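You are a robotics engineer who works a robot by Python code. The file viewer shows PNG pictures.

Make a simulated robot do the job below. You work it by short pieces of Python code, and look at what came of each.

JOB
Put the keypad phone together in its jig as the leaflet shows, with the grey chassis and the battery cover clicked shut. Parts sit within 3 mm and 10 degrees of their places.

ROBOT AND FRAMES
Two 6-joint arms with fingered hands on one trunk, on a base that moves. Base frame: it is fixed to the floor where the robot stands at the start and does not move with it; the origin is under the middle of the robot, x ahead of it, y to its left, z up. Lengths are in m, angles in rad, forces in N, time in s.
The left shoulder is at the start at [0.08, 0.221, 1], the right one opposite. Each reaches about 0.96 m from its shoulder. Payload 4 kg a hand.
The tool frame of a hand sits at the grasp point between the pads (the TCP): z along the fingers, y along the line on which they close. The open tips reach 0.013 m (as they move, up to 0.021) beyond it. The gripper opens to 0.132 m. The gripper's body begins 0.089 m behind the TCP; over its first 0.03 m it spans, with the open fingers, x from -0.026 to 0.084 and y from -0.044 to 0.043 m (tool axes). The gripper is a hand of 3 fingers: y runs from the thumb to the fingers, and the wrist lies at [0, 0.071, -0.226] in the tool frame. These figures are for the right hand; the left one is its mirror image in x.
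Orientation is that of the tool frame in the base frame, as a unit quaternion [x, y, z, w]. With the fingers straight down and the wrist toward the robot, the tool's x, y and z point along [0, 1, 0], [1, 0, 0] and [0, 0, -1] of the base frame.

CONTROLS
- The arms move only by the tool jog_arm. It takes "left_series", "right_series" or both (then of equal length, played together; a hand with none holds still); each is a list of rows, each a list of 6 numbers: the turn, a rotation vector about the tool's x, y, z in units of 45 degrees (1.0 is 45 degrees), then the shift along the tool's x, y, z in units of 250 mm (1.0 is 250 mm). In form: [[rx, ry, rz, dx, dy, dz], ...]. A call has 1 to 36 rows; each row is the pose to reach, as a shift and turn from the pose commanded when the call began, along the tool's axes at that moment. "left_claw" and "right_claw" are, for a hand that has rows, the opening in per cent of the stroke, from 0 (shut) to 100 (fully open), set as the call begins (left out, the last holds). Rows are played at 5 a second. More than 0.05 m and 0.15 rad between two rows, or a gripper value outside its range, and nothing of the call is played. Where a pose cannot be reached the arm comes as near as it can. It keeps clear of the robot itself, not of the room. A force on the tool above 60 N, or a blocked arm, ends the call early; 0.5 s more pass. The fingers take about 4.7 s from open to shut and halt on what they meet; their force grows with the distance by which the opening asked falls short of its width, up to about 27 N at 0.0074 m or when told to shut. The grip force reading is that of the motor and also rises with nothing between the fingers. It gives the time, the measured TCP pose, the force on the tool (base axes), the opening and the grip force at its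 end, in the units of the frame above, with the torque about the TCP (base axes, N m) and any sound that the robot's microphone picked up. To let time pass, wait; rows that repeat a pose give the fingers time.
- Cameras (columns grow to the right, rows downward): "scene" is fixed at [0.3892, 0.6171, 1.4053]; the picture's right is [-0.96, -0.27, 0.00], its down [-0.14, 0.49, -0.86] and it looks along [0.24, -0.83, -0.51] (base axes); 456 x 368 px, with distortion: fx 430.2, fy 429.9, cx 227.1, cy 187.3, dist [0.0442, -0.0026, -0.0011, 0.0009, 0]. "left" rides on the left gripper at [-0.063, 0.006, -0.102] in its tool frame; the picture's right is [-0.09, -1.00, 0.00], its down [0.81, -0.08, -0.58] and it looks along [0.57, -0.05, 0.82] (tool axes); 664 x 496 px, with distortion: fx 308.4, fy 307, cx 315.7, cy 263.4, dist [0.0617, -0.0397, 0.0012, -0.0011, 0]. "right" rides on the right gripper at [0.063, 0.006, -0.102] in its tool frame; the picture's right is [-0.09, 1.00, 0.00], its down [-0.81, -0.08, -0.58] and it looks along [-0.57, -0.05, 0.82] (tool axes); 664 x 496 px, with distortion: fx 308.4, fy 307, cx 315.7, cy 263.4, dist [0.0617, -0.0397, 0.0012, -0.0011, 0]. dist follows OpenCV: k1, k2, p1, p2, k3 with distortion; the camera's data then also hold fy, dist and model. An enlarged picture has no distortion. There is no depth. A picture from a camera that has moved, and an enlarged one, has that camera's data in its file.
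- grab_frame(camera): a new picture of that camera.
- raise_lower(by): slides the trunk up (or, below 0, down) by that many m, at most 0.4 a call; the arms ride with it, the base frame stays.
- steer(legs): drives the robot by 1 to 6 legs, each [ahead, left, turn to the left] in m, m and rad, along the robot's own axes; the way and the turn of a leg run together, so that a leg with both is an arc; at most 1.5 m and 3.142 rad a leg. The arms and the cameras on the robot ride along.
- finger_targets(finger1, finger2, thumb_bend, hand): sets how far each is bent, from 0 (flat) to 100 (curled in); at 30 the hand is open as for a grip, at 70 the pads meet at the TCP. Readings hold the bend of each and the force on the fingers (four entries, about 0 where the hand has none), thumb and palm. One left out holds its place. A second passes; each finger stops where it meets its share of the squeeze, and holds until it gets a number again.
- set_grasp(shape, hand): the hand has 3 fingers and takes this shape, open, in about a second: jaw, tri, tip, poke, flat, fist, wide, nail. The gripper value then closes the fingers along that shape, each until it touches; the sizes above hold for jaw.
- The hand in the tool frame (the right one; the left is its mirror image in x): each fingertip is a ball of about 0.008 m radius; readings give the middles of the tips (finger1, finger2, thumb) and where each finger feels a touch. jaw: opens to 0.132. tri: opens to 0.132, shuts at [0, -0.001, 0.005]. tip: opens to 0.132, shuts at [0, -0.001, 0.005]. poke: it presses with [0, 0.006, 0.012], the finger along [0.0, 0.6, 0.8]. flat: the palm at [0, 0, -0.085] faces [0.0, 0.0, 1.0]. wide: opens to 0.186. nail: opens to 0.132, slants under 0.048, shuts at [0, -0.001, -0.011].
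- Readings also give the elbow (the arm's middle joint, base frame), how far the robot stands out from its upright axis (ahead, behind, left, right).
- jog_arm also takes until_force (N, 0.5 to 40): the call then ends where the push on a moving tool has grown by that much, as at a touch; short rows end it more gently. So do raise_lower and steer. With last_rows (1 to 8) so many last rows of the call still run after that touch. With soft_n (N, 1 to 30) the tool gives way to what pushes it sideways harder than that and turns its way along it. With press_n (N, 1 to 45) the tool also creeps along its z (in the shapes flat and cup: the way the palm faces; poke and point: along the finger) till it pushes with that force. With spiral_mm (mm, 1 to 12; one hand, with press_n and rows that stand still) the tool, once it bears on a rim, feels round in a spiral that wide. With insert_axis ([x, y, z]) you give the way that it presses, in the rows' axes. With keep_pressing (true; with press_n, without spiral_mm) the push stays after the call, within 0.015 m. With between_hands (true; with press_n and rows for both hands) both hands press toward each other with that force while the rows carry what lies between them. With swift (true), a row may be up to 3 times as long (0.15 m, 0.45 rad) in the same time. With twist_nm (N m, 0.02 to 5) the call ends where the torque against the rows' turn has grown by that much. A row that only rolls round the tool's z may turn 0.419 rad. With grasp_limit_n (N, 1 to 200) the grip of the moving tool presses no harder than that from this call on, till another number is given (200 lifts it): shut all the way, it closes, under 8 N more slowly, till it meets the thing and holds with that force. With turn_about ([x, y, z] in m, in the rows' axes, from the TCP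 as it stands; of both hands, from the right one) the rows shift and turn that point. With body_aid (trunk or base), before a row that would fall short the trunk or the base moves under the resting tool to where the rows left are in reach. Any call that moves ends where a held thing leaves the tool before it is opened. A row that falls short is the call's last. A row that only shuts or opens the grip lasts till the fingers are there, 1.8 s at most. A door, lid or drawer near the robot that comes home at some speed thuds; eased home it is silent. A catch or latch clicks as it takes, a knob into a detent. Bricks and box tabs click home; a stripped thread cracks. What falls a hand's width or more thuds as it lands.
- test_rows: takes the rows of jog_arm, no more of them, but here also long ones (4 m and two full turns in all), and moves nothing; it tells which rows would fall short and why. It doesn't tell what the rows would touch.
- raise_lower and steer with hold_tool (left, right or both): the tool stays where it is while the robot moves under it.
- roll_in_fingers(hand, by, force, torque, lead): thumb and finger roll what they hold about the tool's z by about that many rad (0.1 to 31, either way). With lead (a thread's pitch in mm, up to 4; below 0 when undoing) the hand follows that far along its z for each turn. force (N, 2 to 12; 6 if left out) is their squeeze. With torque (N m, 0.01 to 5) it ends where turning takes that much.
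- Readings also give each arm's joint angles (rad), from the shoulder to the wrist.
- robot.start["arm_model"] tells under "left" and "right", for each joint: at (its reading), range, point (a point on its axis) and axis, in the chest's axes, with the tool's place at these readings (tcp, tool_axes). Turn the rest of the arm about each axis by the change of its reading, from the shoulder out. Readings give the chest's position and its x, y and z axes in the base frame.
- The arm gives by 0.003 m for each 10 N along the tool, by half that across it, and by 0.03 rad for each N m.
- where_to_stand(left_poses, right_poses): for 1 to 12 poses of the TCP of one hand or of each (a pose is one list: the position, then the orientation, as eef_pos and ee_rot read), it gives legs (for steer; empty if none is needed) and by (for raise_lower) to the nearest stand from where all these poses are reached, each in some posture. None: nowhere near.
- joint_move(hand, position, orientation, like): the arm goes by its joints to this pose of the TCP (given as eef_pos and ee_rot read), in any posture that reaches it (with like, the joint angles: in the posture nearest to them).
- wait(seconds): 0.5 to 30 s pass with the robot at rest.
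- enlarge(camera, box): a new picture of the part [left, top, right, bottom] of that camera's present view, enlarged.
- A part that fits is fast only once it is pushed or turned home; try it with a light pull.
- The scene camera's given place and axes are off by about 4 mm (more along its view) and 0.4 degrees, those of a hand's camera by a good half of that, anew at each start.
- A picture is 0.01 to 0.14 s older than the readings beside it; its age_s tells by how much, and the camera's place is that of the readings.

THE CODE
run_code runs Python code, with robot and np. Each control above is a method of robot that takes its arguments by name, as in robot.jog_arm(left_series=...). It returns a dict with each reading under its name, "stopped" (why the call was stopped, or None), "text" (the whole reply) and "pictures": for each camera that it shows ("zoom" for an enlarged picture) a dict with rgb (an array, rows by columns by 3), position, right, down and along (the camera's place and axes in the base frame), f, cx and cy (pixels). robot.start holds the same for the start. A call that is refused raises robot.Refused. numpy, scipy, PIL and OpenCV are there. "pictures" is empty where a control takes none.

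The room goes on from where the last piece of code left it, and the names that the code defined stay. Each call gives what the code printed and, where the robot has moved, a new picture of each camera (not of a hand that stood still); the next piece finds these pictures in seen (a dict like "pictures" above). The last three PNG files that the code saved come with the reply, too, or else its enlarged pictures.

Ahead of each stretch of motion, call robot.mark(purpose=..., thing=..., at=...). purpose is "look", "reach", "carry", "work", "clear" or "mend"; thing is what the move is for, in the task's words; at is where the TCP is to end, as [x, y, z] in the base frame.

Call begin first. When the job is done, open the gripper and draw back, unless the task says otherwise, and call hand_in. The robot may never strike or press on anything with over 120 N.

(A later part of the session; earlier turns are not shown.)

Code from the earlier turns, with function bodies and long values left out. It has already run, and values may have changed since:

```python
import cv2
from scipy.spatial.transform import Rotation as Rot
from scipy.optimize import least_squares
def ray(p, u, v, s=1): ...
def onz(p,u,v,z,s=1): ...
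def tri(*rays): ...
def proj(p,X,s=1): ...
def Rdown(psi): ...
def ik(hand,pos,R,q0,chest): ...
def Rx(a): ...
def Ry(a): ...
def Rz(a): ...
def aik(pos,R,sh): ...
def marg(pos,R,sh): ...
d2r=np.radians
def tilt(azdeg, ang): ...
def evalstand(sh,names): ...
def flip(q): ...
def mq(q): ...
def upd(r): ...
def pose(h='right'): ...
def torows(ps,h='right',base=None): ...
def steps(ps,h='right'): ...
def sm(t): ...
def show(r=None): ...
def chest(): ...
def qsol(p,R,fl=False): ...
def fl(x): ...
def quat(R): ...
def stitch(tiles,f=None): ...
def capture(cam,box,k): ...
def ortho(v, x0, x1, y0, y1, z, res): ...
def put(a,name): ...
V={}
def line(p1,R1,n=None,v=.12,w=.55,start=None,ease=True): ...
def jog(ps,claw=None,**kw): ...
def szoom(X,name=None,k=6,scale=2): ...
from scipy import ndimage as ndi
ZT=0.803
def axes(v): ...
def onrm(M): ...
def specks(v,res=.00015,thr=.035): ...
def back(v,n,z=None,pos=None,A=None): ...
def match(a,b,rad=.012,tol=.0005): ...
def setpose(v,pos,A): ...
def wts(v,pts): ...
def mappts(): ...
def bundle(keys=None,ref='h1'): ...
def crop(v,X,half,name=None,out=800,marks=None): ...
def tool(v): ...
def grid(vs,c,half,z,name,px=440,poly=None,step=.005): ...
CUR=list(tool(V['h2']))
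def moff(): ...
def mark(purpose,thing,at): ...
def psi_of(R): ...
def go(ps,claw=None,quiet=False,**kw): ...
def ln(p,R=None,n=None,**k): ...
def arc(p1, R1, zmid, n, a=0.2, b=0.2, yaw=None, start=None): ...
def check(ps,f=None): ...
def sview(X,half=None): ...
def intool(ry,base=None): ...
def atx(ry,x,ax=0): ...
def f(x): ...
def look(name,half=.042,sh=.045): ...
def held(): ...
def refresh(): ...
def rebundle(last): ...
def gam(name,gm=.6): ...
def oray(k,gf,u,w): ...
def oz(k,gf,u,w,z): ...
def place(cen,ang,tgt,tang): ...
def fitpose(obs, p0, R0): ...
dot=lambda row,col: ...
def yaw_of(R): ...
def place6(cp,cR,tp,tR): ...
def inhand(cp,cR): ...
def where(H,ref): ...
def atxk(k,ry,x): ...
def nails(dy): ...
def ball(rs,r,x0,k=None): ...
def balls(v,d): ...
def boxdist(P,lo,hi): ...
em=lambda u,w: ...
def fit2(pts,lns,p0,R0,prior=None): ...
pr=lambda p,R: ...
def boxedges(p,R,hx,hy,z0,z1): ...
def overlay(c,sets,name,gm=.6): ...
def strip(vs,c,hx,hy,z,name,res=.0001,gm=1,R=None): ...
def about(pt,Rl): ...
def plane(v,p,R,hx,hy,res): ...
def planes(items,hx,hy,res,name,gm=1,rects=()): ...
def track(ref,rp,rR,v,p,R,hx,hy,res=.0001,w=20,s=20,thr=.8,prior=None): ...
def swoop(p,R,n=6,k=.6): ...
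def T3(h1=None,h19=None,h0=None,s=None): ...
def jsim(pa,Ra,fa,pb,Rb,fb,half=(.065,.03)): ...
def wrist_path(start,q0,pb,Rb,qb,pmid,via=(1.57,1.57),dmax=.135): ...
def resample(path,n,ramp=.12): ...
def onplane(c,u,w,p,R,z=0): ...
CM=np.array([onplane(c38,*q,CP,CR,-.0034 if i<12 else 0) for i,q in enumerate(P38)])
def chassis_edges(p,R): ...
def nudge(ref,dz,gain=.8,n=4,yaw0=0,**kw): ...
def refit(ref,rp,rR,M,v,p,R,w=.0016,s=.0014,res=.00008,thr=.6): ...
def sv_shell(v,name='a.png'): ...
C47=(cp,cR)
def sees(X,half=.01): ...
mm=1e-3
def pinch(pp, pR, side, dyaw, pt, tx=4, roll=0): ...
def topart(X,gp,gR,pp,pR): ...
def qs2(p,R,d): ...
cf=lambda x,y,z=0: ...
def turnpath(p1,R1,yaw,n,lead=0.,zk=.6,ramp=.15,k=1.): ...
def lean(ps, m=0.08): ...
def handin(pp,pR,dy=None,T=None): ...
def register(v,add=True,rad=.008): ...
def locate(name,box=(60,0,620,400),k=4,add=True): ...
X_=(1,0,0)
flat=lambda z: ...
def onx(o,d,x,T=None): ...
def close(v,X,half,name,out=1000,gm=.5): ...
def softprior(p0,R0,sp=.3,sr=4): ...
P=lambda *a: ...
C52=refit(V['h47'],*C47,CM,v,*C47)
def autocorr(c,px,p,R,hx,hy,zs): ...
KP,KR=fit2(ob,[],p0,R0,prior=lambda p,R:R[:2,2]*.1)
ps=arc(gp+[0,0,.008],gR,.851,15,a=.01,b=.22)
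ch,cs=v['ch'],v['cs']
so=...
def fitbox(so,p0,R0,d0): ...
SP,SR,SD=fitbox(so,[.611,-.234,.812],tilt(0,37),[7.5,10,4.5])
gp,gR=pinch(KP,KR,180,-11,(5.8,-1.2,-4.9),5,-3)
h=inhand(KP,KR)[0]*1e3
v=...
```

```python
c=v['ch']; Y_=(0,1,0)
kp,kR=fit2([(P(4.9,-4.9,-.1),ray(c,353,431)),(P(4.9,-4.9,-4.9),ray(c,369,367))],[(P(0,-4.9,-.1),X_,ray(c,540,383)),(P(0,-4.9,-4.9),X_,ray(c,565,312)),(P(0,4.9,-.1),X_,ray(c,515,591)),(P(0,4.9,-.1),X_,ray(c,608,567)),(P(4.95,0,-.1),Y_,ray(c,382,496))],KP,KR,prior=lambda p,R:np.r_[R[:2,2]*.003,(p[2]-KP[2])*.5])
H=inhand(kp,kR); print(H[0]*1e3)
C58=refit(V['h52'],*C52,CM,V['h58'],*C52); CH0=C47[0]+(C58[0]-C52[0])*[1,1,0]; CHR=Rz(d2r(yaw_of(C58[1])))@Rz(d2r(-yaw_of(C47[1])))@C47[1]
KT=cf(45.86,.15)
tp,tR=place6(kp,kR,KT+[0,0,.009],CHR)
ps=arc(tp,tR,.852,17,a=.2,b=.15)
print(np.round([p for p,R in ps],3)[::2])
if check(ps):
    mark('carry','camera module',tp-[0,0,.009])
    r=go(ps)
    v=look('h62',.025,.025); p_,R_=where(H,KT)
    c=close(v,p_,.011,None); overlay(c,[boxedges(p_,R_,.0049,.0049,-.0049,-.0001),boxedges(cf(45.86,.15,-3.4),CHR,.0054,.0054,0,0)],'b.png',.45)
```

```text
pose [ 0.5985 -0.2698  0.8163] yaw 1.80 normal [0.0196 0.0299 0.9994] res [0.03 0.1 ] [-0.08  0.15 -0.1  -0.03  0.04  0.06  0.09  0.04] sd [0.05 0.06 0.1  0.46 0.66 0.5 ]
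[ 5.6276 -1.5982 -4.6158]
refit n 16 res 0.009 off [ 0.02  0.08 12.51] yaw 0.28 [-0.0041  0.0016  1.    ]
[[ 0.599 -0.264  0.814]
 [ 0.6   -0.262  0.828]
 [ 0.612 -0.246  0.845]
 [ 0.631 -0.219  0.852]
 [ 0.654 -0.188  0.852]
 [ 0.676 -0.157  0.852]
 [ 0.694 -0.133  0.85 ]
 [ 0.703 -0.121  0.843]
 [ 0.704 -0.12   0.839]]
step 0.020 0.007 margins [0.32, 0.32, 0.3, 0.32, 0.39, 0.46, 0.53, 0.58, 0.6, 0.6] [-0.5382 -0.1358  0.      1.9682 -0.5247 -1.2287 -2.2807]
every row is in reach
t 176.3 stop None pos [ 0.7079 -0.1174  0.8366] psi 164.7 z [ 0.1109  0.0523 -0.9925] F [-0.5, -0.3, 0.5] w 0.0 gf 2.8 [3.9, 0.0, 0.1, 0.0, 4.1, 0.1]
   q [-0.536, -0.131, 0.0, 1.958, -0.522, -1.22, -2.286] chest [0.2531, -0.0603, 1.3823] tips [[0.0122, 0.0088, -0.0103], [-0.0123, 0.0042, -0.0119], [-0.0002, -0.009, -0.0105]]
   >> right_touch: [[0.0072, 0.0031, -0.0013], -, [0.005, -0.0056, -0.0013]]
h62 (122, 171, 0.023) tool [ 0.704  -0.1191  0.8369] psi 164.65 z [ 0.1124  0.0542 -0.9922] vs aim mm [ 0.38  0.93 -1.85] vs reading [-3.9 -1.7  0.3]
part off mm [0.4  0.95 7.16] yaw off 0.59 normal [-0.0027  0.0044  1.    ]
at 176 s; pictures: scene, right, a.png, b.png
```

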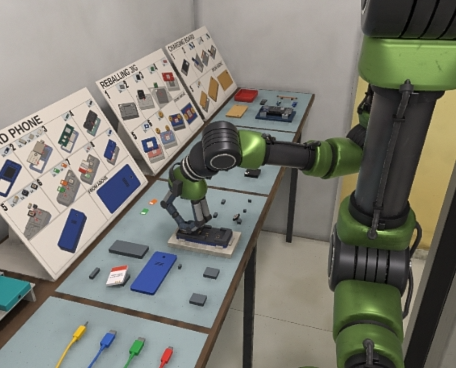

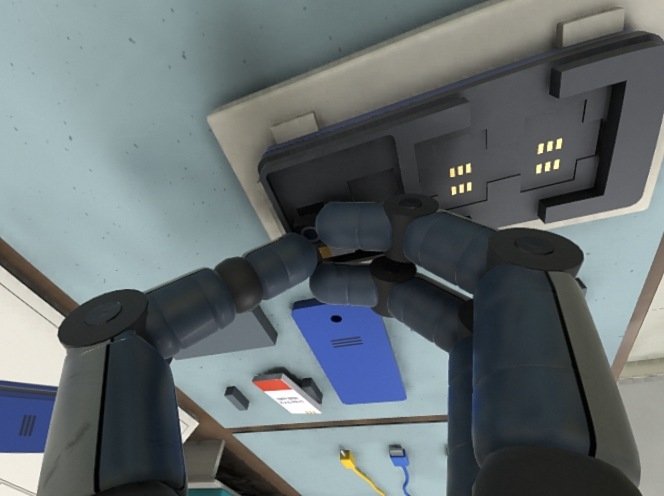

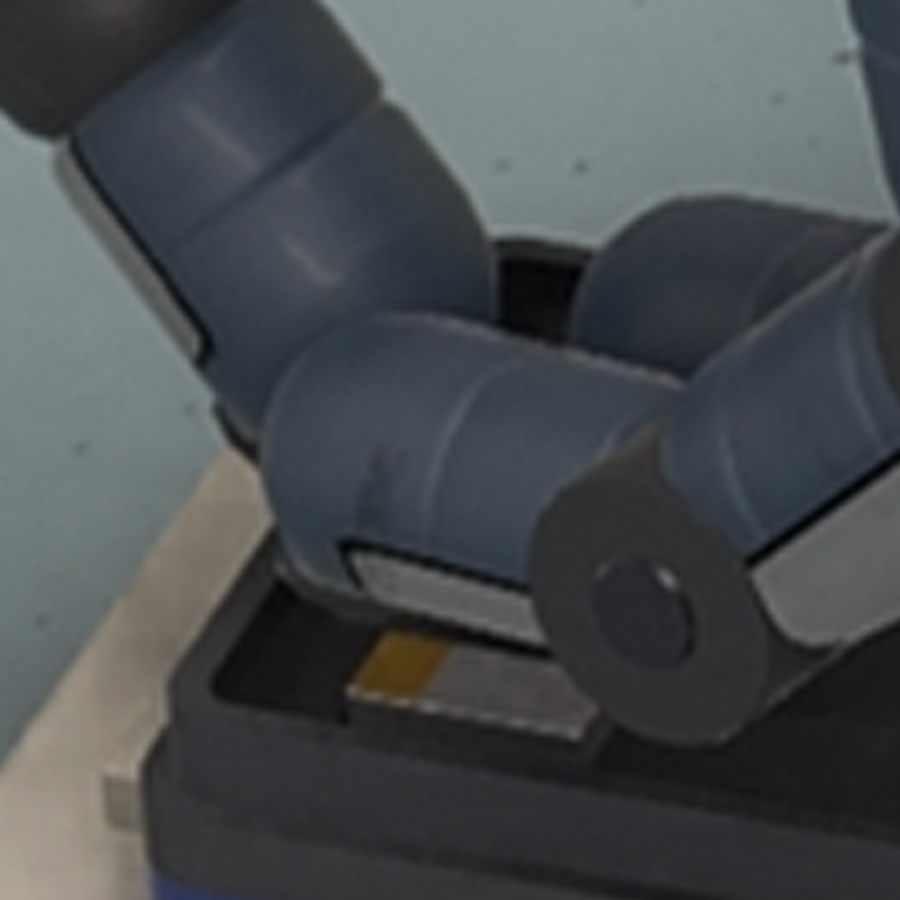

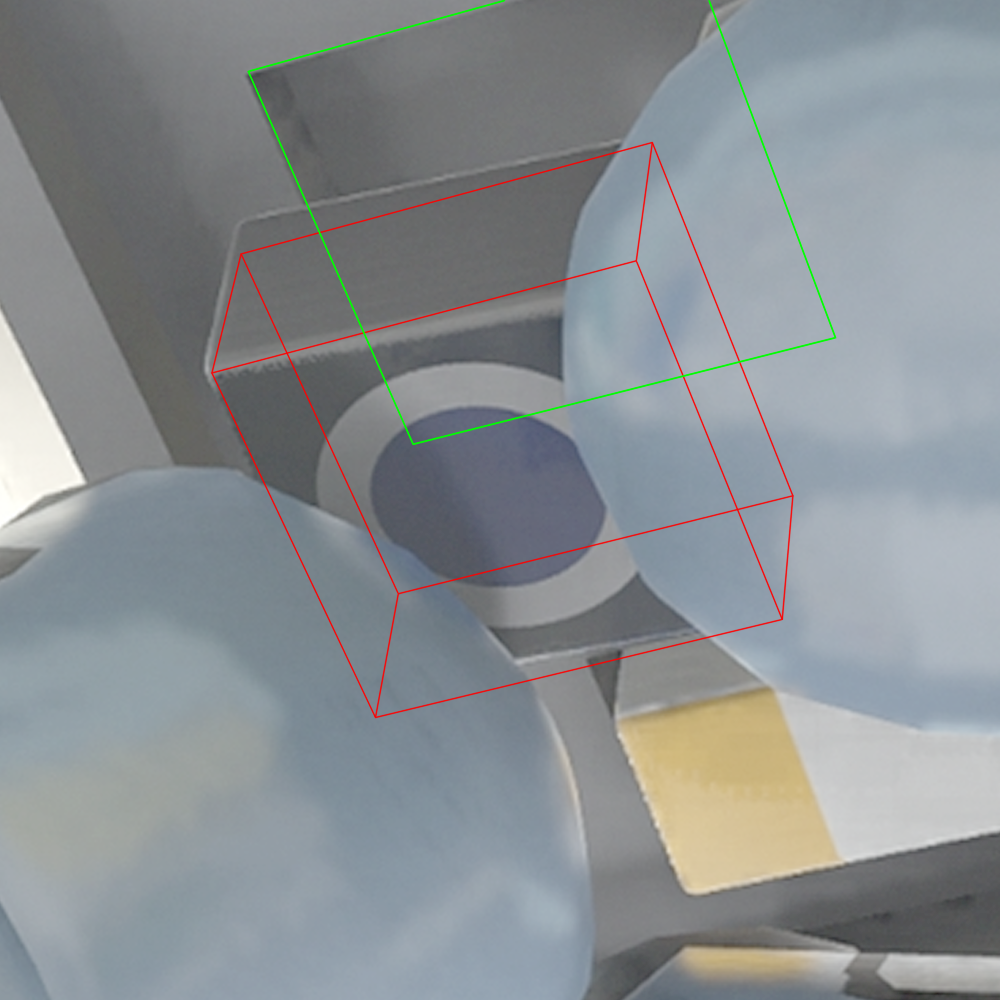

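```python
def circ(c,p,R,r,angs,w=.0006):
    g=cv2.GaussianBlur(np.log(np.asarray(c['rgb']).astype(np.float32)[...,:2].sum(2)+10),(0,0),1.5); out=[]
    for a in np.radians(angs):
        rr=np.linspace(r-w,r+w,61); uv=proj(c,p+np.outer(rr,R@[np.cos(a),np.sin(a),0])); s=np.exp(ndi.map_coordinates(g,uv.T[::-1],order=1)); d=abs(np.gradient(s)); i=d.argmax()
        out.append(ray(c,*uv[i]))
    return out
def rad_of(ry,p,R):
    o,d=ry; o=R.T@(o-p); d=R.T@d; return np.linalg.norm((o-d*o[2]/d[2])[:2])
c59=V['h59']['ch']; A=np.arange(0,360,15)
r1=np.median([rad_of(x,KP,KR) for x in circ(c59,KP,KR,.0026,A,.0004)]); r2=np.median([rad_of(x,KP,KR) for x in circ(c59,KP,KR,.0038,A,.0004)]); print(r1,r2)
pts=[(P(4.9,-4.9,-.1),ray(c,207,368)),(P(4.9,-4.9,-4.9),ray(c,241,220))]
lns=[(P(0,-4.9,-.1),X_,ray(c,560,300)),(P(0,-4.93,-4.9),X_,ray(c,620,141)),(P(0,4.93,-.1),X_,ray(c,522,668)),(P(0,4.93,-.1),X_,ray(c,700,635)),(P(5,0,-.2),Y_,ray(c,253,474))]
p2,R2=fit2(pts,lns,p_,R_,prior=softprior(p_,R_,.3,8))
for it in range(2):
    ci=[(r1,x) for x in circ(c,p2,R2,r1,np.r_[np.arange(-135,1,15),np.arange(65,150,15)],.0004)]+[(r2,x) for x in circ(c,p2,R2,r2,np.r_[np.arange(-120,-15,15),np.arange(80,125,10)],.0004)]
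    sp_=softprior(p_,R_,.3,8)
    p2,R2=fit2(pts,lns,p2,R2,prior=lambda p,R:np.r_[sp_(p,R),[rad_of(x,p,R)-r for r,x in ci]])
print((p2-p_)@CHR*1e3,np.degrees(Rot.from_matrix(R_.T@R2).as_rotvec()))
overlay(c,[boxedges(p2,R2,.0049,.0049,-.0049,-.0001),boxedges(cf(45.86,.15,-3.4),CHR,.0054,.0054,0,0)],'b.png',.45)
handin(CH0,CHR,17.7,T=place6(p2,R2,KT+[0,0,.0005],CHR))
```

```text
0.0026466666666666687 0.0037999999999999683
pose [ 0.7033 -0.126   0.8424] yaw -2.74 normal [0.0684 0.1066 0.9919] res [0.05 0.1 ] [-0.04  0.12 -0.09 -0.03  0.06 -0.03 -0.08  0.12 -0.02  0.01 -0.01] sd [0.14 0.18 0.32 0.5  0.95 0.73]
pose [ 0.7037 -0.1256  0.8416] yaw -3.51 normal [0.0615 0.1022 0.9929] res [0.11 0.12] [-0.03  0.18 -0.15 -0.05 -0.    0.01 -0.04  0.04 -0.02  0.01 -0.01 -0.03 -0.04 -0.   -0.02 -0.01 -0.02 -0.04 -0.01  0.01  0.02  0.01 -0.   -0.02 -0.04 -0.06
 -0.07  0.03  0.01  0.    0.01 -0.01 -0.02  0.    0.02  0.01 -0.   -0.02 -0.04] sd [0.09 0.15 0.24 0.31 0.59 0.51]
pose [ 0.7037 -0.1256  0.8416] yaw -3.56 normal [0.0599 0.1015 0.993 ] res [0.11 0.13] [-0.03  0.18 -0.14 -0.05 -0.    0.01 -0.04  0.04 -0.02  0.01 -0.01 -0.03 -0.02 -0.02 -0.03 -0.03 -0.03 -0.04 -0.01  0.01  0.01  0.01 -0.02 -0.01 -0.05 -0.07
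 -0.08  0.02  0.02  0.01  0.01  0.   -0.01  0.    0.04  0.02 -0.   -0.03 -0.04] sd [0.09 0.15 0.24 0.31 0.59 0.52]
[ 0.0798 -0.3687  0.3863] [-5.7036  3.3956 -2.7015]
balls [[34.0, -4.5, 3.9], [37.2, 18.8, 9.2], [52.5, 3.1, 10.0]] f1 [[41.8, 0.0, -1.3], [39.9, -9.2, -3.2]] f2 [[43.1, 14.0, 2.1], [45.0, 23.2, 4.0]] th [[50.7, 0.6, -0.9], [52.5, 9.9, 1.0]]
at 176 s; pictures: b.png
```

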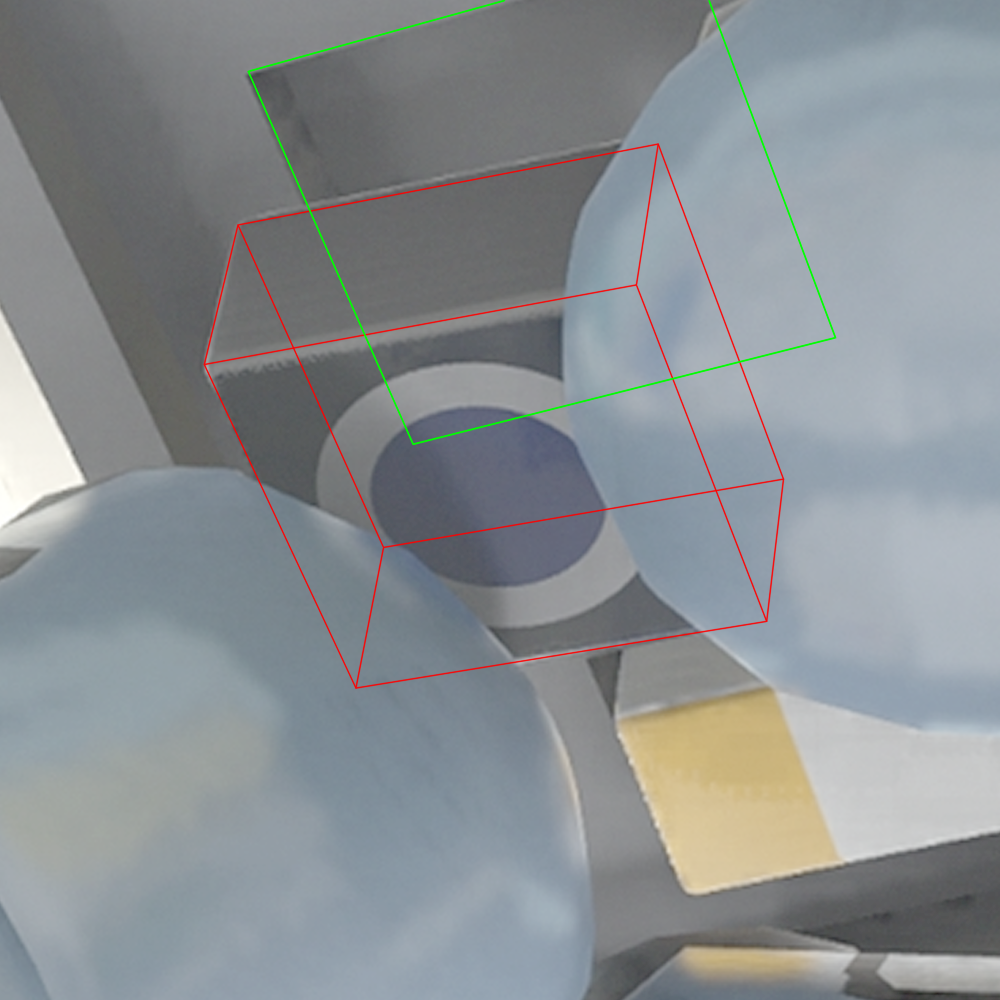

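```python
d=p2-v['position']; d/=np.linalg.norm(d); p2=p2+d*.00025
H=inhand(p2-R2[:,2]*.005,R2); KB=cf(45.86,.2,-3.4)
Rt=CHR@Rx(d2r(-2.5))@Ry(d2r(2.5))
pb=p2-R2[:,2]*.005
T=place6(pb,R2,KB+[0,0,.0009],Rt); handin(CH0,CHR,17.7,T=T)
go(swoop(*T,5)); v=locate('h63'); pm,Rm=where(H,KB)
def showk():
    c=close(v,pm+[0,0,.003],.011,None); overlay(c,[boxedges(pm,Rm,.0049,.0049,.0001,.0049),boxedges(KB,CHR,.0054,.0054,0,0)],'b.png',.45)
showk()
```

```text
balls [[34.3, -4.2, 6.8], [37.7, 19.3, 10.9], [53.1, 3.6, 11.7]] f1 [[41.8, 0.1, 1.1], [39.9, -9.2, -0.3]] f2 [[43.4, 14.2, 3.8], [45.3, 23.5, 5.2]] th [[50.7, 0.7, 1.1], [52.7, 10.0, 2.5]]
t 177.5 stop None pos [ 0.7062 -0.1187  0.8314] psi 166.7 z [ 0.1241  0.1193 -0.9851] F [-0.1, -0.1, 0.6] w 0.0 gf 2.6 [3.9, 0.0, 0.0, 0.2, 3.9, 0.1]
   q [-0.497, -0.164, 0.0, 1.972, -0.447, -1.134, -2.318] chest [0.253, -0.0603, 1.3823] tips [[0.0122, 0.0088, -0.0103], [-0.0123, 0.0042, -0.0119], [-0.0002, -0.009, -0.0105]]
   >> right_touch: [[0.007, 0.0043, -0.0027], -, [0.0051, -0.0049, -0.001]]
h63 (139, 175, 0.022) tool [ 0.7035 -0.1189  0.8329] psi 166.66 z [ 0.1254  0.1179 -0.9851] vs aim mm [-0.01  0.42  0.4 ] vs reading [-2.7 -0.2  1.5]
part off mm [-0.02  0.42  1.3 ] yaw off 0.22 normal [0.0403 0.0443 0.9982]
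at 177 s; pictures: scene, right, b.png
```

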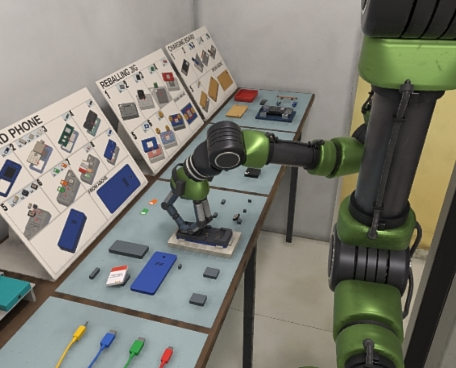

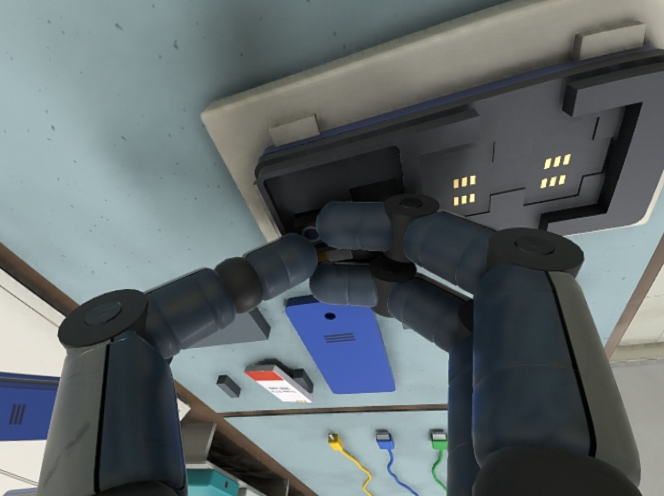

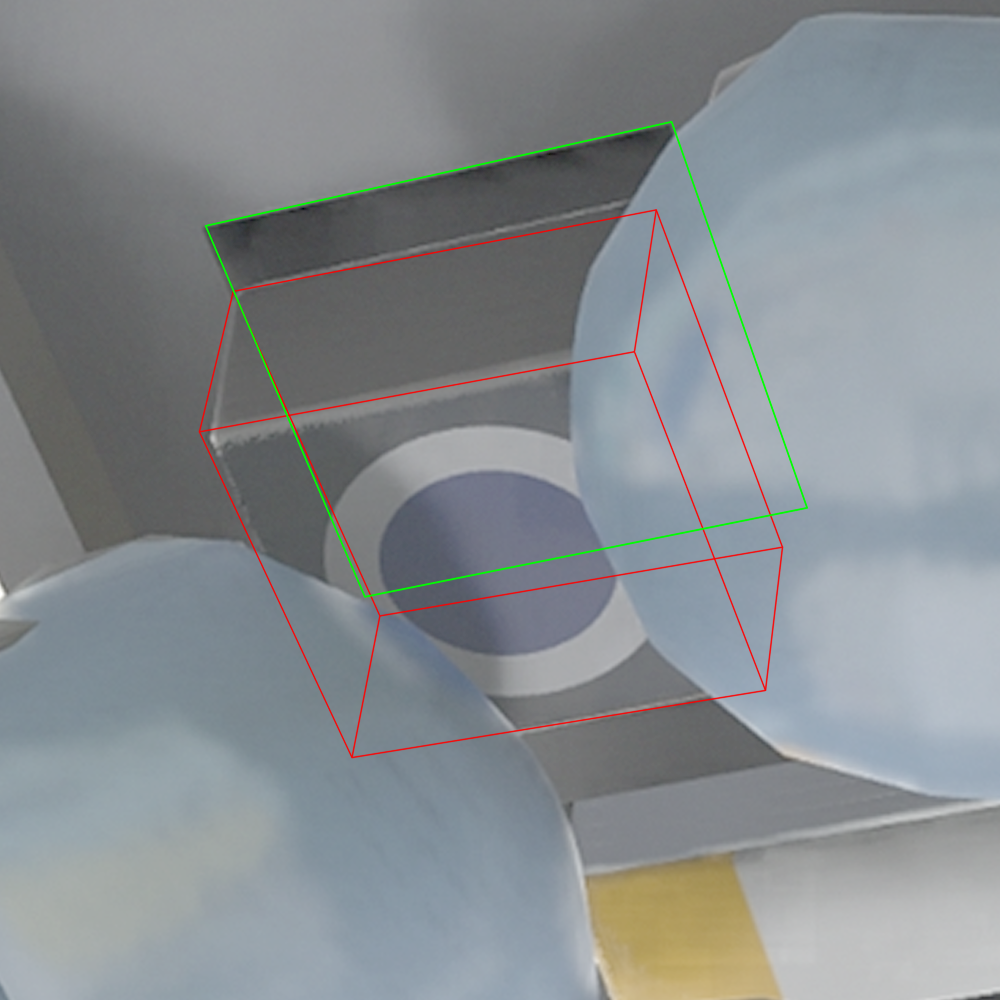

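```python
go(swoop(CUR[0]+np.array(P(.12,-.38,-1.9)),CUR[1],4)); v=locate('h64'); pm,Rm=where(H,KB); showk()
```

```text
t 178.3 stop None pos [ 0.7066 -0.1193  0.8308] psi 166.7 z [ 0.1253  0.1177 -0.9851] F [-0.1, 0.1, 0.9] w 0.0 gf 3.8 [5.1, 0.1, 0.0, 0.1, 4.0, 0.0]
   q [-0.496, -0.166, 0.0, 1.97, -0.447, -1.129, -2.318] chest [0.2529, -0.0603, 1.3823] tips [[0.0122, 0.0088, -0.0103], [-0.0123, 0.0042, -0.0119], [-0.0002, -0.009, -0.0105]]
   >> right_touch: [[0.0071, 0.004, -0.0021], -, [0.0047, -0.0057, -0.0016]]
h64 (152, 178, 0.026) tool [ 0.7036 -0.1197  0.8317] psi 166.67 z [ 0.1257  0.1184 -0.985 ] vs aim mm [-0.02 -0.43  0.69] vs reading [-3.  -0.4  0.9]
part off mm [ 0.1  -0.39  0.08] yaw off 0.23 normal [0.0399 0.0439 0.9982]
at 178 s; pictures: scene, b.png
```

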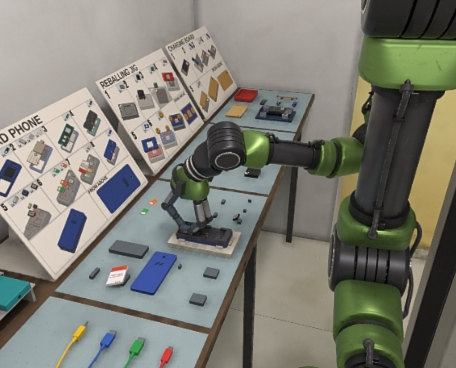

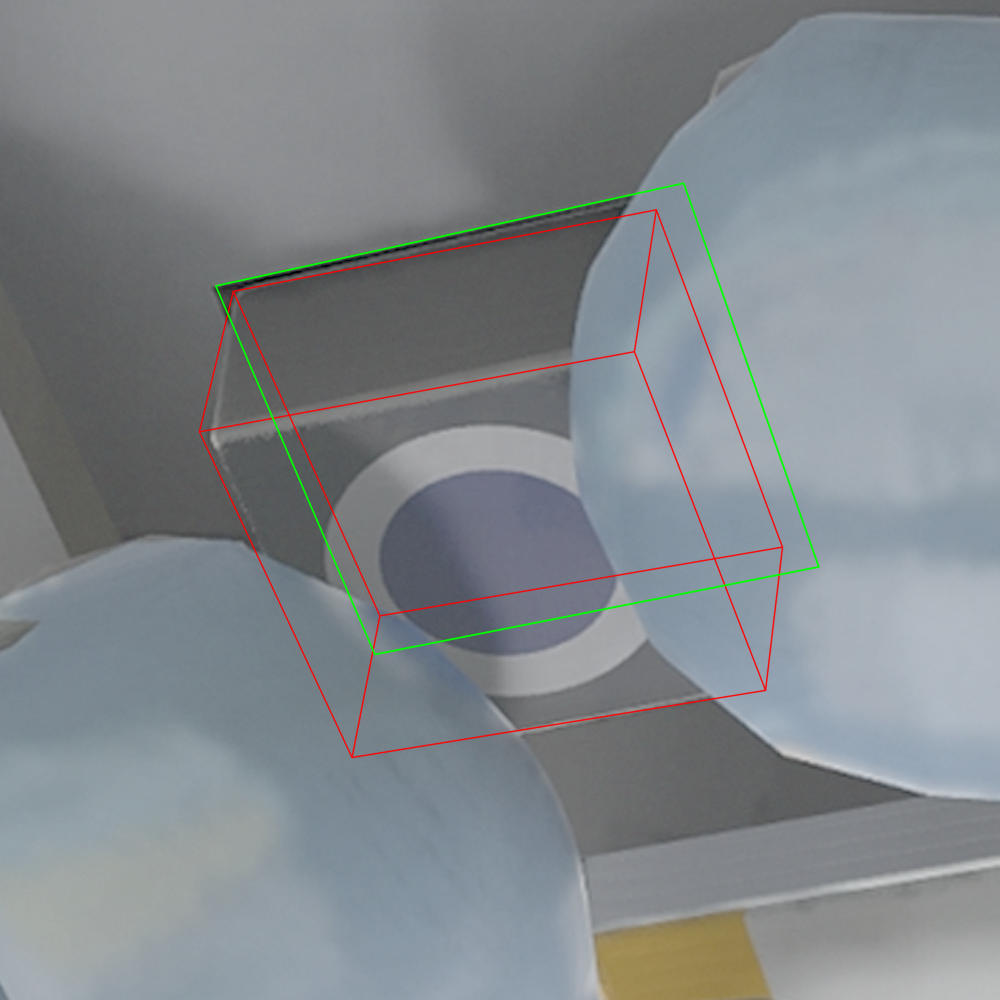

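```python
ps=swoop(CUR[0]+np.array(P(0,.4,0)),CUR[1],2); go(ps+ps[-1:]); v=locate('h65'); pm,Rm=where(H,KB); showk()
```

```text
t 179.0 stop None pos [ 0.7065 -0.1192  0.8307] psi 166.7 z [ 0.1225  0.1181 -0.9854] F [-0.8, -0.5, 1.5] w 0.0 gf 2.9 [5.7, 0.0, 0.0, 0.0, 4.3, 0.0]
   q [-0.496, -0.164, 0.0, 1.969, -0.447, -1.131, -2.318] chest [0.253, -0.0603, 1.3823] tips [[0.0122, 0.0088, -0.0103], [-0.0123, 0.0042, -0.0119], [-0.0002, -0.009, -0.0105]]
   >> right_mean force: [0.77, 0.25, 1.3]
   >> right_touch: [[0.0068, 0.0035, -0.0021], -, [0.0054, -0.0061, -0.0006]]
h65 (161, 172, 0.028) tool [ 0.7034 -0.1196  0.8315] psi 166.66 z [ 0.1245  0.1178 -0.9852] vs aim mm [-0.15 -0.35 -0.12] vs reading [-3.1 -0.4  0.8]
part off mm [-0.05 -0.34 -0.03] yaw off 0.22 normal [0.0412 0.0444 0.9982]
at 179 s; pictures: scene, b.png
```

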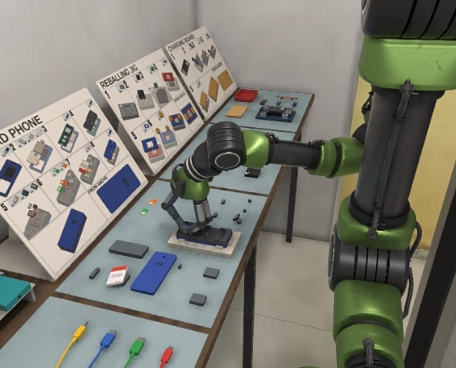

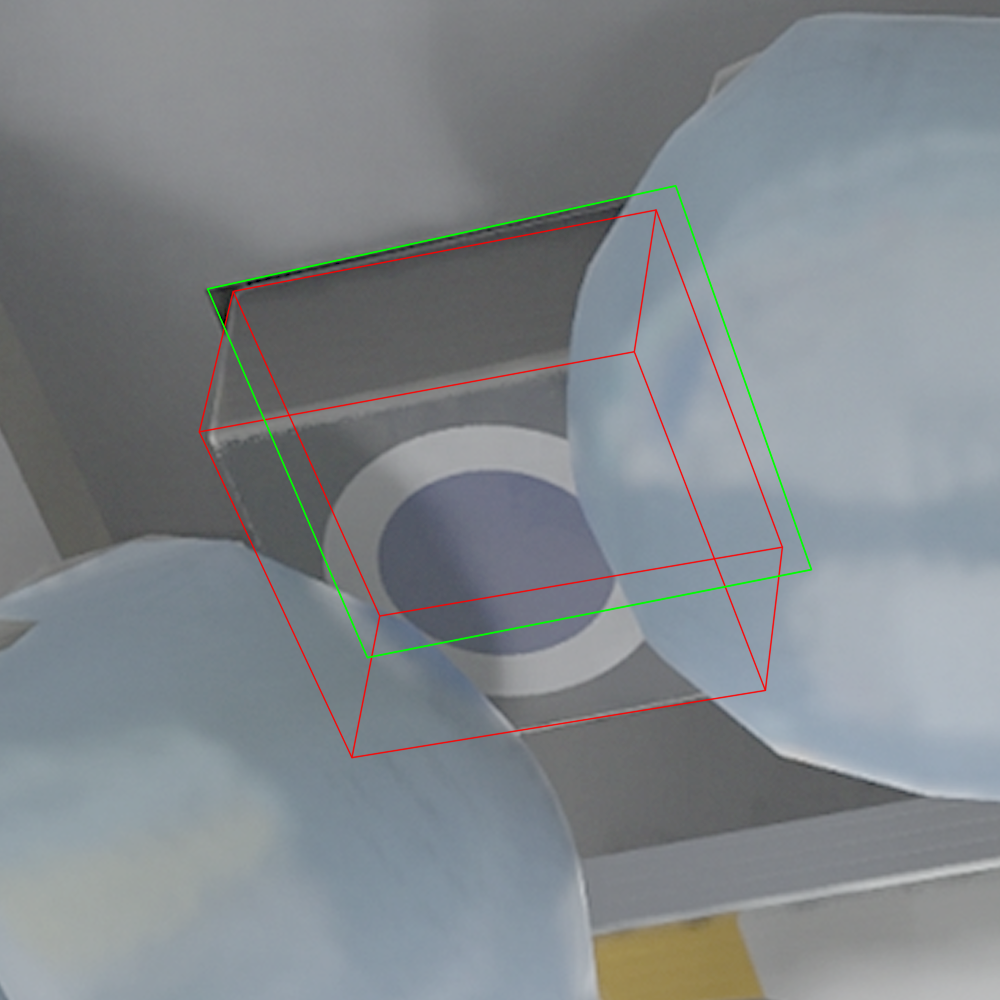

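```python
ps=swoop(CUR[0]+np.array(P(.05,.25,.35)),CUR[1],2); go(ps+ps[-1:]); v=locate('h66'); pm,Rm=where(H,KB); showk()
```

```text
t 179.7 stop None pos [ 0.7064 -0.1192  0.8307] psi 166.8 z [ 0.1208  0.1169 -0.9858] F [1.5, -0.7, 0.9] w 0.0 gf 3.1 [5.9, 0.0, 0.1, 0.1, 4.4, 0.1]
   q [-0.496, -0.164, 0.0, 1.969, -0.445, -1.131, -2.318] chest [0.253, -0.0603, 1.3823] tips [[0.0122, 0.0088, -0.0103], [-0.0123, 0.0042, -0.0119], [-0.0002, -0.009, -0.0105]]
   >> right_touch: [[0.0072, 0.004, -0.0016], -, [0.0046, -0.006, -0.0008]]
h66 (166, 172, 0.023) tool [ 0.7033 -0.1196  0.8315] psi 166.68 z [ 0.1242  0.1179 -0.9852] vs aim mm [-0.18 -0.21 -0.37] vs reading [-3.1 -0.4  0.8]
part off mm [-0.19 -0.3  -0.05] yaw off 0.24 normal [0.0414 0.0443 0.9982]
at 180 s; pictures: scene, b.png
```

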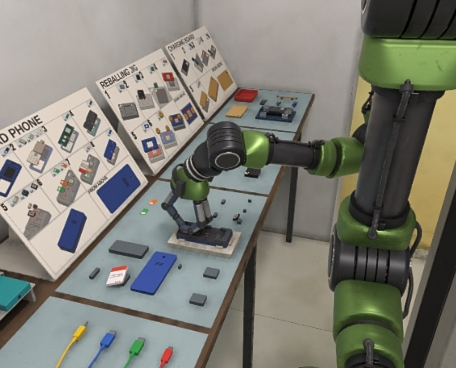

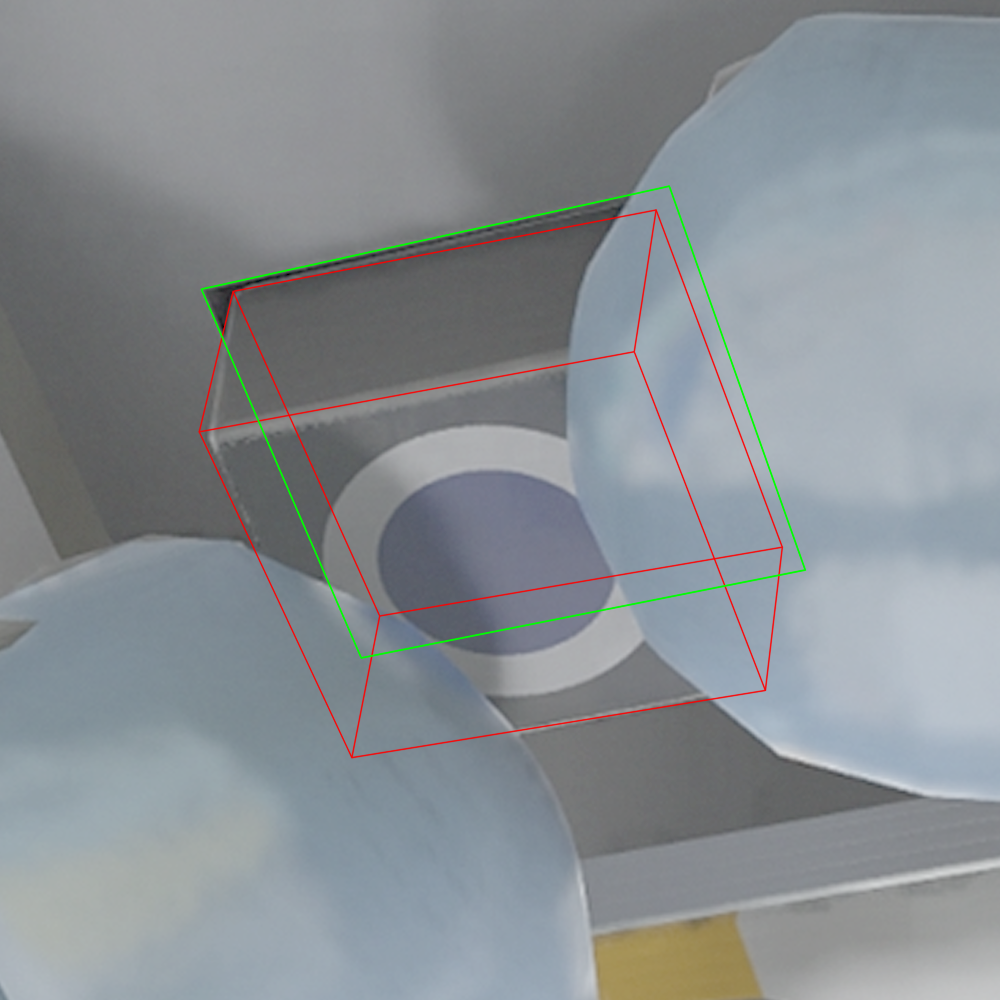

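```python
ps=swoop(CUR[0]+np.array(P(.1,.5,-.15)),CUR[1],2); go(ps+ps[-1:]); v=locate('h67'); pm,Rm=where(H,KB); showk()
```

```text
t 180.4 stop None pos [ 0.7062 -0.1188  0.8307] psi 166.8 z [ 0.1208  0.1169 -0.9858] F [-0.8, -2.4, 2.4] w 0.0 gf 2.9 [5.7, 0.1, 0.0, 0.0, 3.9, 0.1]
   q [-0.499, -0.164, 0.0, 1.969, -0.447, -1.133, -2.318] chest [0.2529, -0.0608, 1.3823] tips [[0.0122, 0.0088, -0.0103], [-0.0123, 0.0042, -0.0119], [-0.0002, -0.009, -0.0105]]
   >> right_touch: [[0.0064, 0.0028, -0.0022], -, [0.0048, -0.0058, -0.0013]]
h67 (151, 171, 0.024) tool [ 0.7031 -0.1192  0.8315] psi 166.69 z [ 0.1238  0.1174 -0.9853] vs aim mm [-0.25 -0.11  0.13] vs reading [-3.1 -0.4  0.8]
part off mm [-0.35  0.09 -0.07] yaw off 0.24 normal [0.0418 0.0449 0.9981]
at 180 s; pictures: scene, b.png
```

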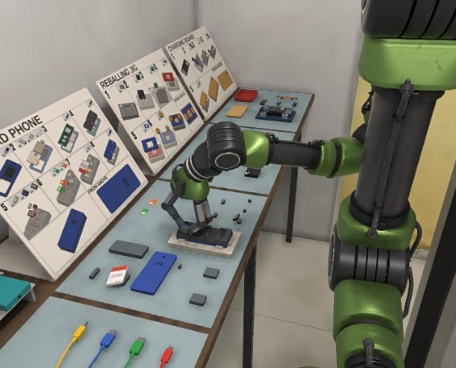

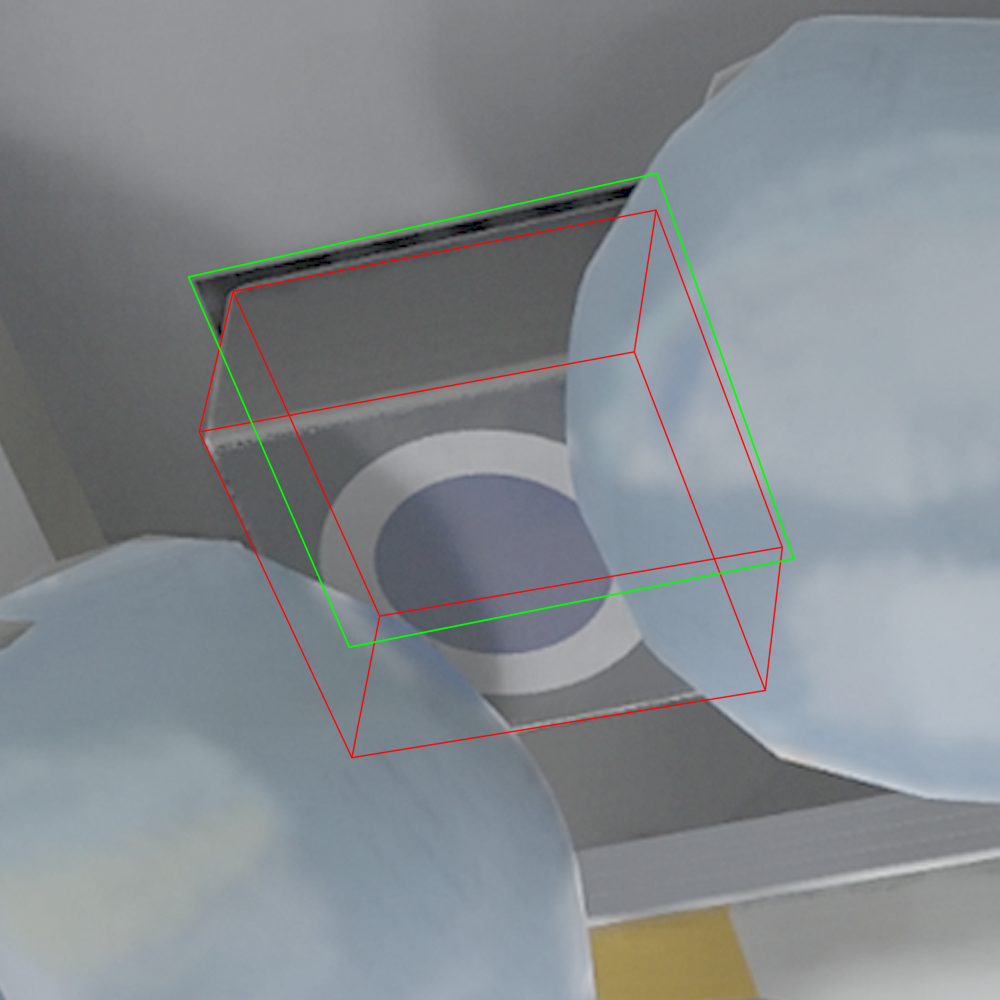

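```python
mark('clear','camera module',CUR[0]+[0,0,.02])
go([tuple(CUR)]*2+ln(CUR[0]+[0,0,.02],None,n=5),claw=10.5); v=locate('h68')
c=close(v,cf(45.86,.15,-2),.016,None); overlay(c,[boxedges(cf(45.86,.15,-.9),CHR,.0049,.0049,-.0049,-.00005),boxedges(KB,CHR,.0054,.0054,0,0)],'b.png',.5)
cs=crop(sview(cf(45,0)),cf(45,5),.025,None,800); overlay(cs,[boxedges(cf(45.86,.15,-.9),CHR,.0049,.0049,0,0)],'a.png',.5)
```

```text
t 183.1 stop None pos [ 0.7059 -0.1191  0.8502] psi 166.7 z [ 0.1225  0.1181 -0.9854] F [0.3, -0.3, -0.8] w 0.0144 gf 0.1 [0.0, 0.1, 0.0, 0.0, 0.1, 0.1]
   q [-0.499, -0.157, 0.0, 2.019, -0.438, -1.182, -2.34] chest [0.253, -0.0603, 1.3823] tips [[0.0116, 0.0157, -0.0101], [-0.0117, 0.0153, -0.0105], [0.0003, -0.0166, -0.0126]]
h68 (163, 201, 0.022) tool [ 0.7031 -0.1186  0.8508] psi 166.67 z [ 0.126   0.1182 -0.985 ] vs aim mm [-0.08  0.55 -0.75] vs reading [-2.8  0.5  0.6]
at 183 s; pictures: scene, right, b.png, a.png
```

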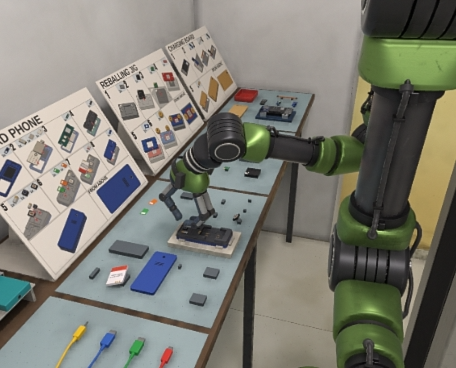

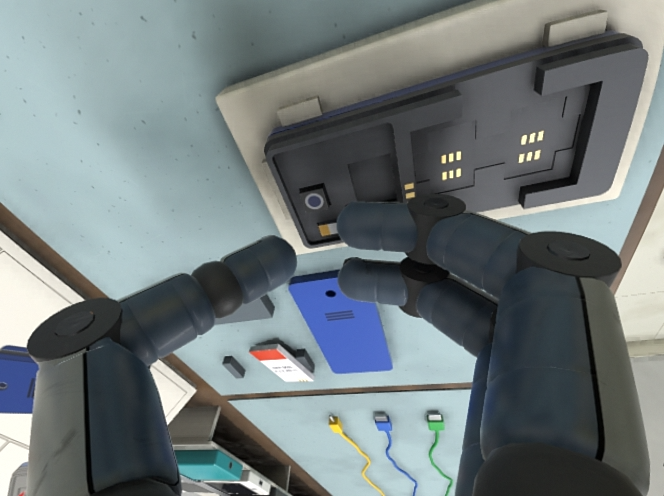

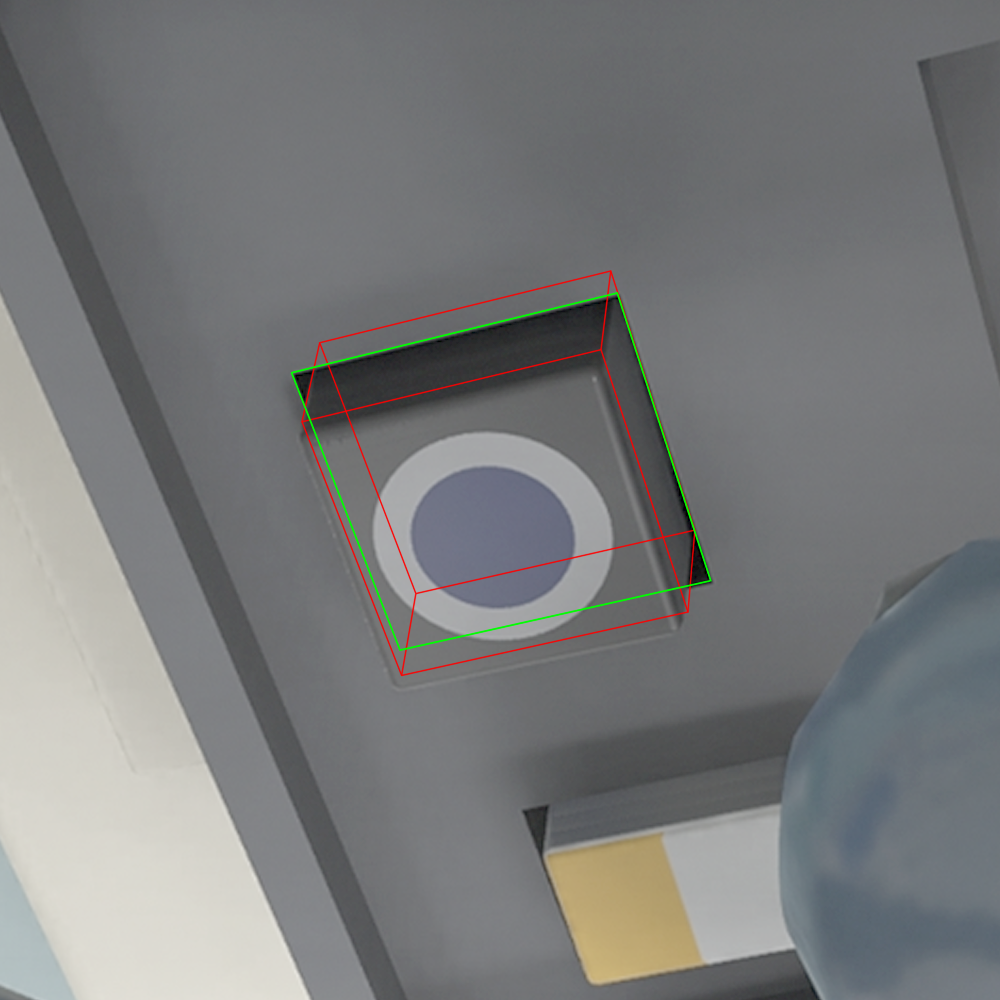

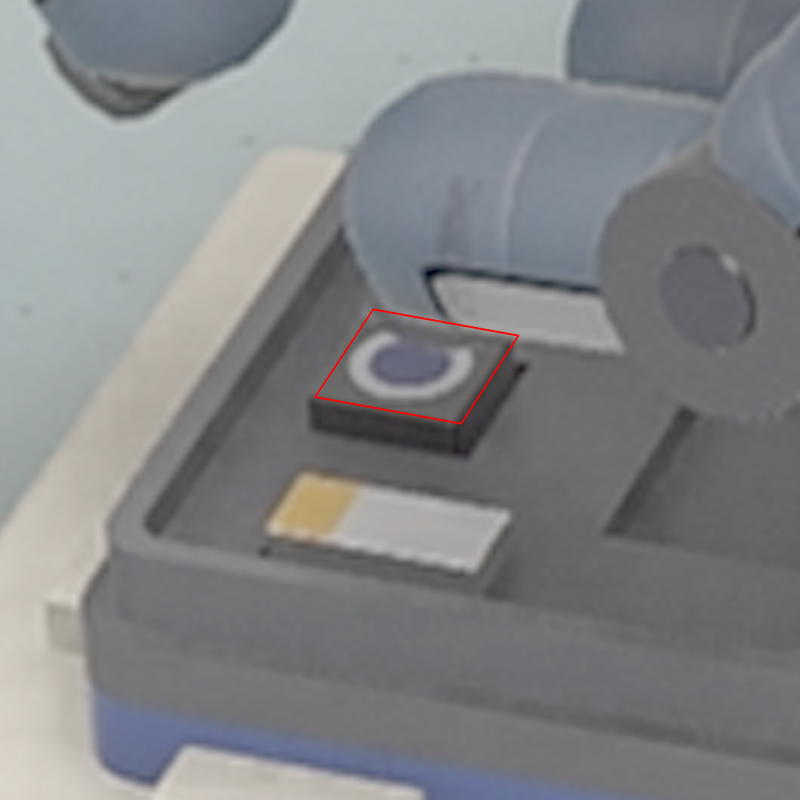

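```python
X,e=tri(ray(c,493,537),ray(cs,412,364)); print('lens',(X-CH0)@CHR*1e3,e)
sv=sview(CUR[0]+[0.01,0,.04],45); c2=crop(sv,CUR[0]+[0.01,0,.04],.06,None,1000)
E=[]
for y in range(-80,1,10): E.append((CUR[0]+CUR[1]@np.array(P(0,y,0)),CUR[0]+CUR[1]@np.array(P(0,y,-80))))
for z in range(-80,1,10): E.append((CUR[0]+CUR[1]@np.array(P(0,-80,z)),CUR[0]+CUR[1]@np.array(P(0,0,z))))
overlay(c2,[E],'a.png')
for dyaw in (0,-2):
  for roll in (0,):
    gp,gR=pinch(SP,SR,180,dyaw,(0,-1.4,-4.6),7,roll); print(dyaw,gp,qsol(gp,gR),qsol(gp+SR[:,2]*.012,gR))
for dy in (22.5,26.5): handin(SP,SR,dy,T=(gp,gR)); handin(np.array([.6,-.23,ZT]),np.eye(3),dy,T=(gp,gR))
```

```text
lens [46.0439  0.5265 -0.5246] [4.808391308182081e-05, 4.808391308219111e-05]
0 [ 0.6088 -0.2328  0.8078] [-0.1464 -0.1368  0.      1.9152 -0.0342 -1.5923 -2.9792] [-0.143  -0.1153  0.      1.9226 -0.0336 -1.6211 -2.9835]
-2 [ 0.6088 -0.2327  0.8078] [-0.1566 -0.1351  0.      1.9134 -0.0612 -1.5973 -2.946 ] [-0.153  -0.1137  0.      1.9209 -0.0606 -1.6259 -2.9512]
balls [[-13.2, -11.5, 4.8], [-13.5, 12.5, 5.4], [8.8, -0.3, 9.1]] f1 [[-6.4, -7.0, -1.6], [-6.8, -16.6, -1.6]] f2 [[-7.1, 7.5, -1.0], [-6.8, 17.0, -1.0]] th [[7.5, -5.1, -1.0], [7.8, 4.5, -1.0]]
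balls [[4.2, -14.2, 19.9], [4.8, 9.8, 20.5], [24.7, -3.4, 10.4]] f1 [[6.0, -9.7, 10.7], [5.5, -19.3, 10.9]] f2 [[6.1, 4.8, 11.6], [6.6, 14.3, 11.4]] th [[17.7, -8.0, 3.0], [18.1, 1.6, 2.8]]
balls [[-15.2, -11.5, 4.5], [-15.4, 12.5, 5.1], [10.8, -0.4, 9.3]] f1 [[-8.6, -6.9, -2.1], [-8.9, -16.5, -2.1]] f2 [[-9.1, 7.5, -1.4], [-8.7, 17.1, -1.4]] th [[9.8, -5.1, -0.9], [10.1, 4.5, -0.9]]
balls [[2.4, -14.1, 20.8], [3.1, 9.9, 21.4], [26.5, -3.5, 9.4]] f1 [[4.0, -9.6, 11.6], [3.5, -19.2, 11.8]] f2 [[4.3, 4.9, 12.4], [4.7, 14.4, 12.2]] th [[19.6, -8.1, 1.8], [20.0, 1.4, 1.6]]
at 183 s; pictures: a.png
```

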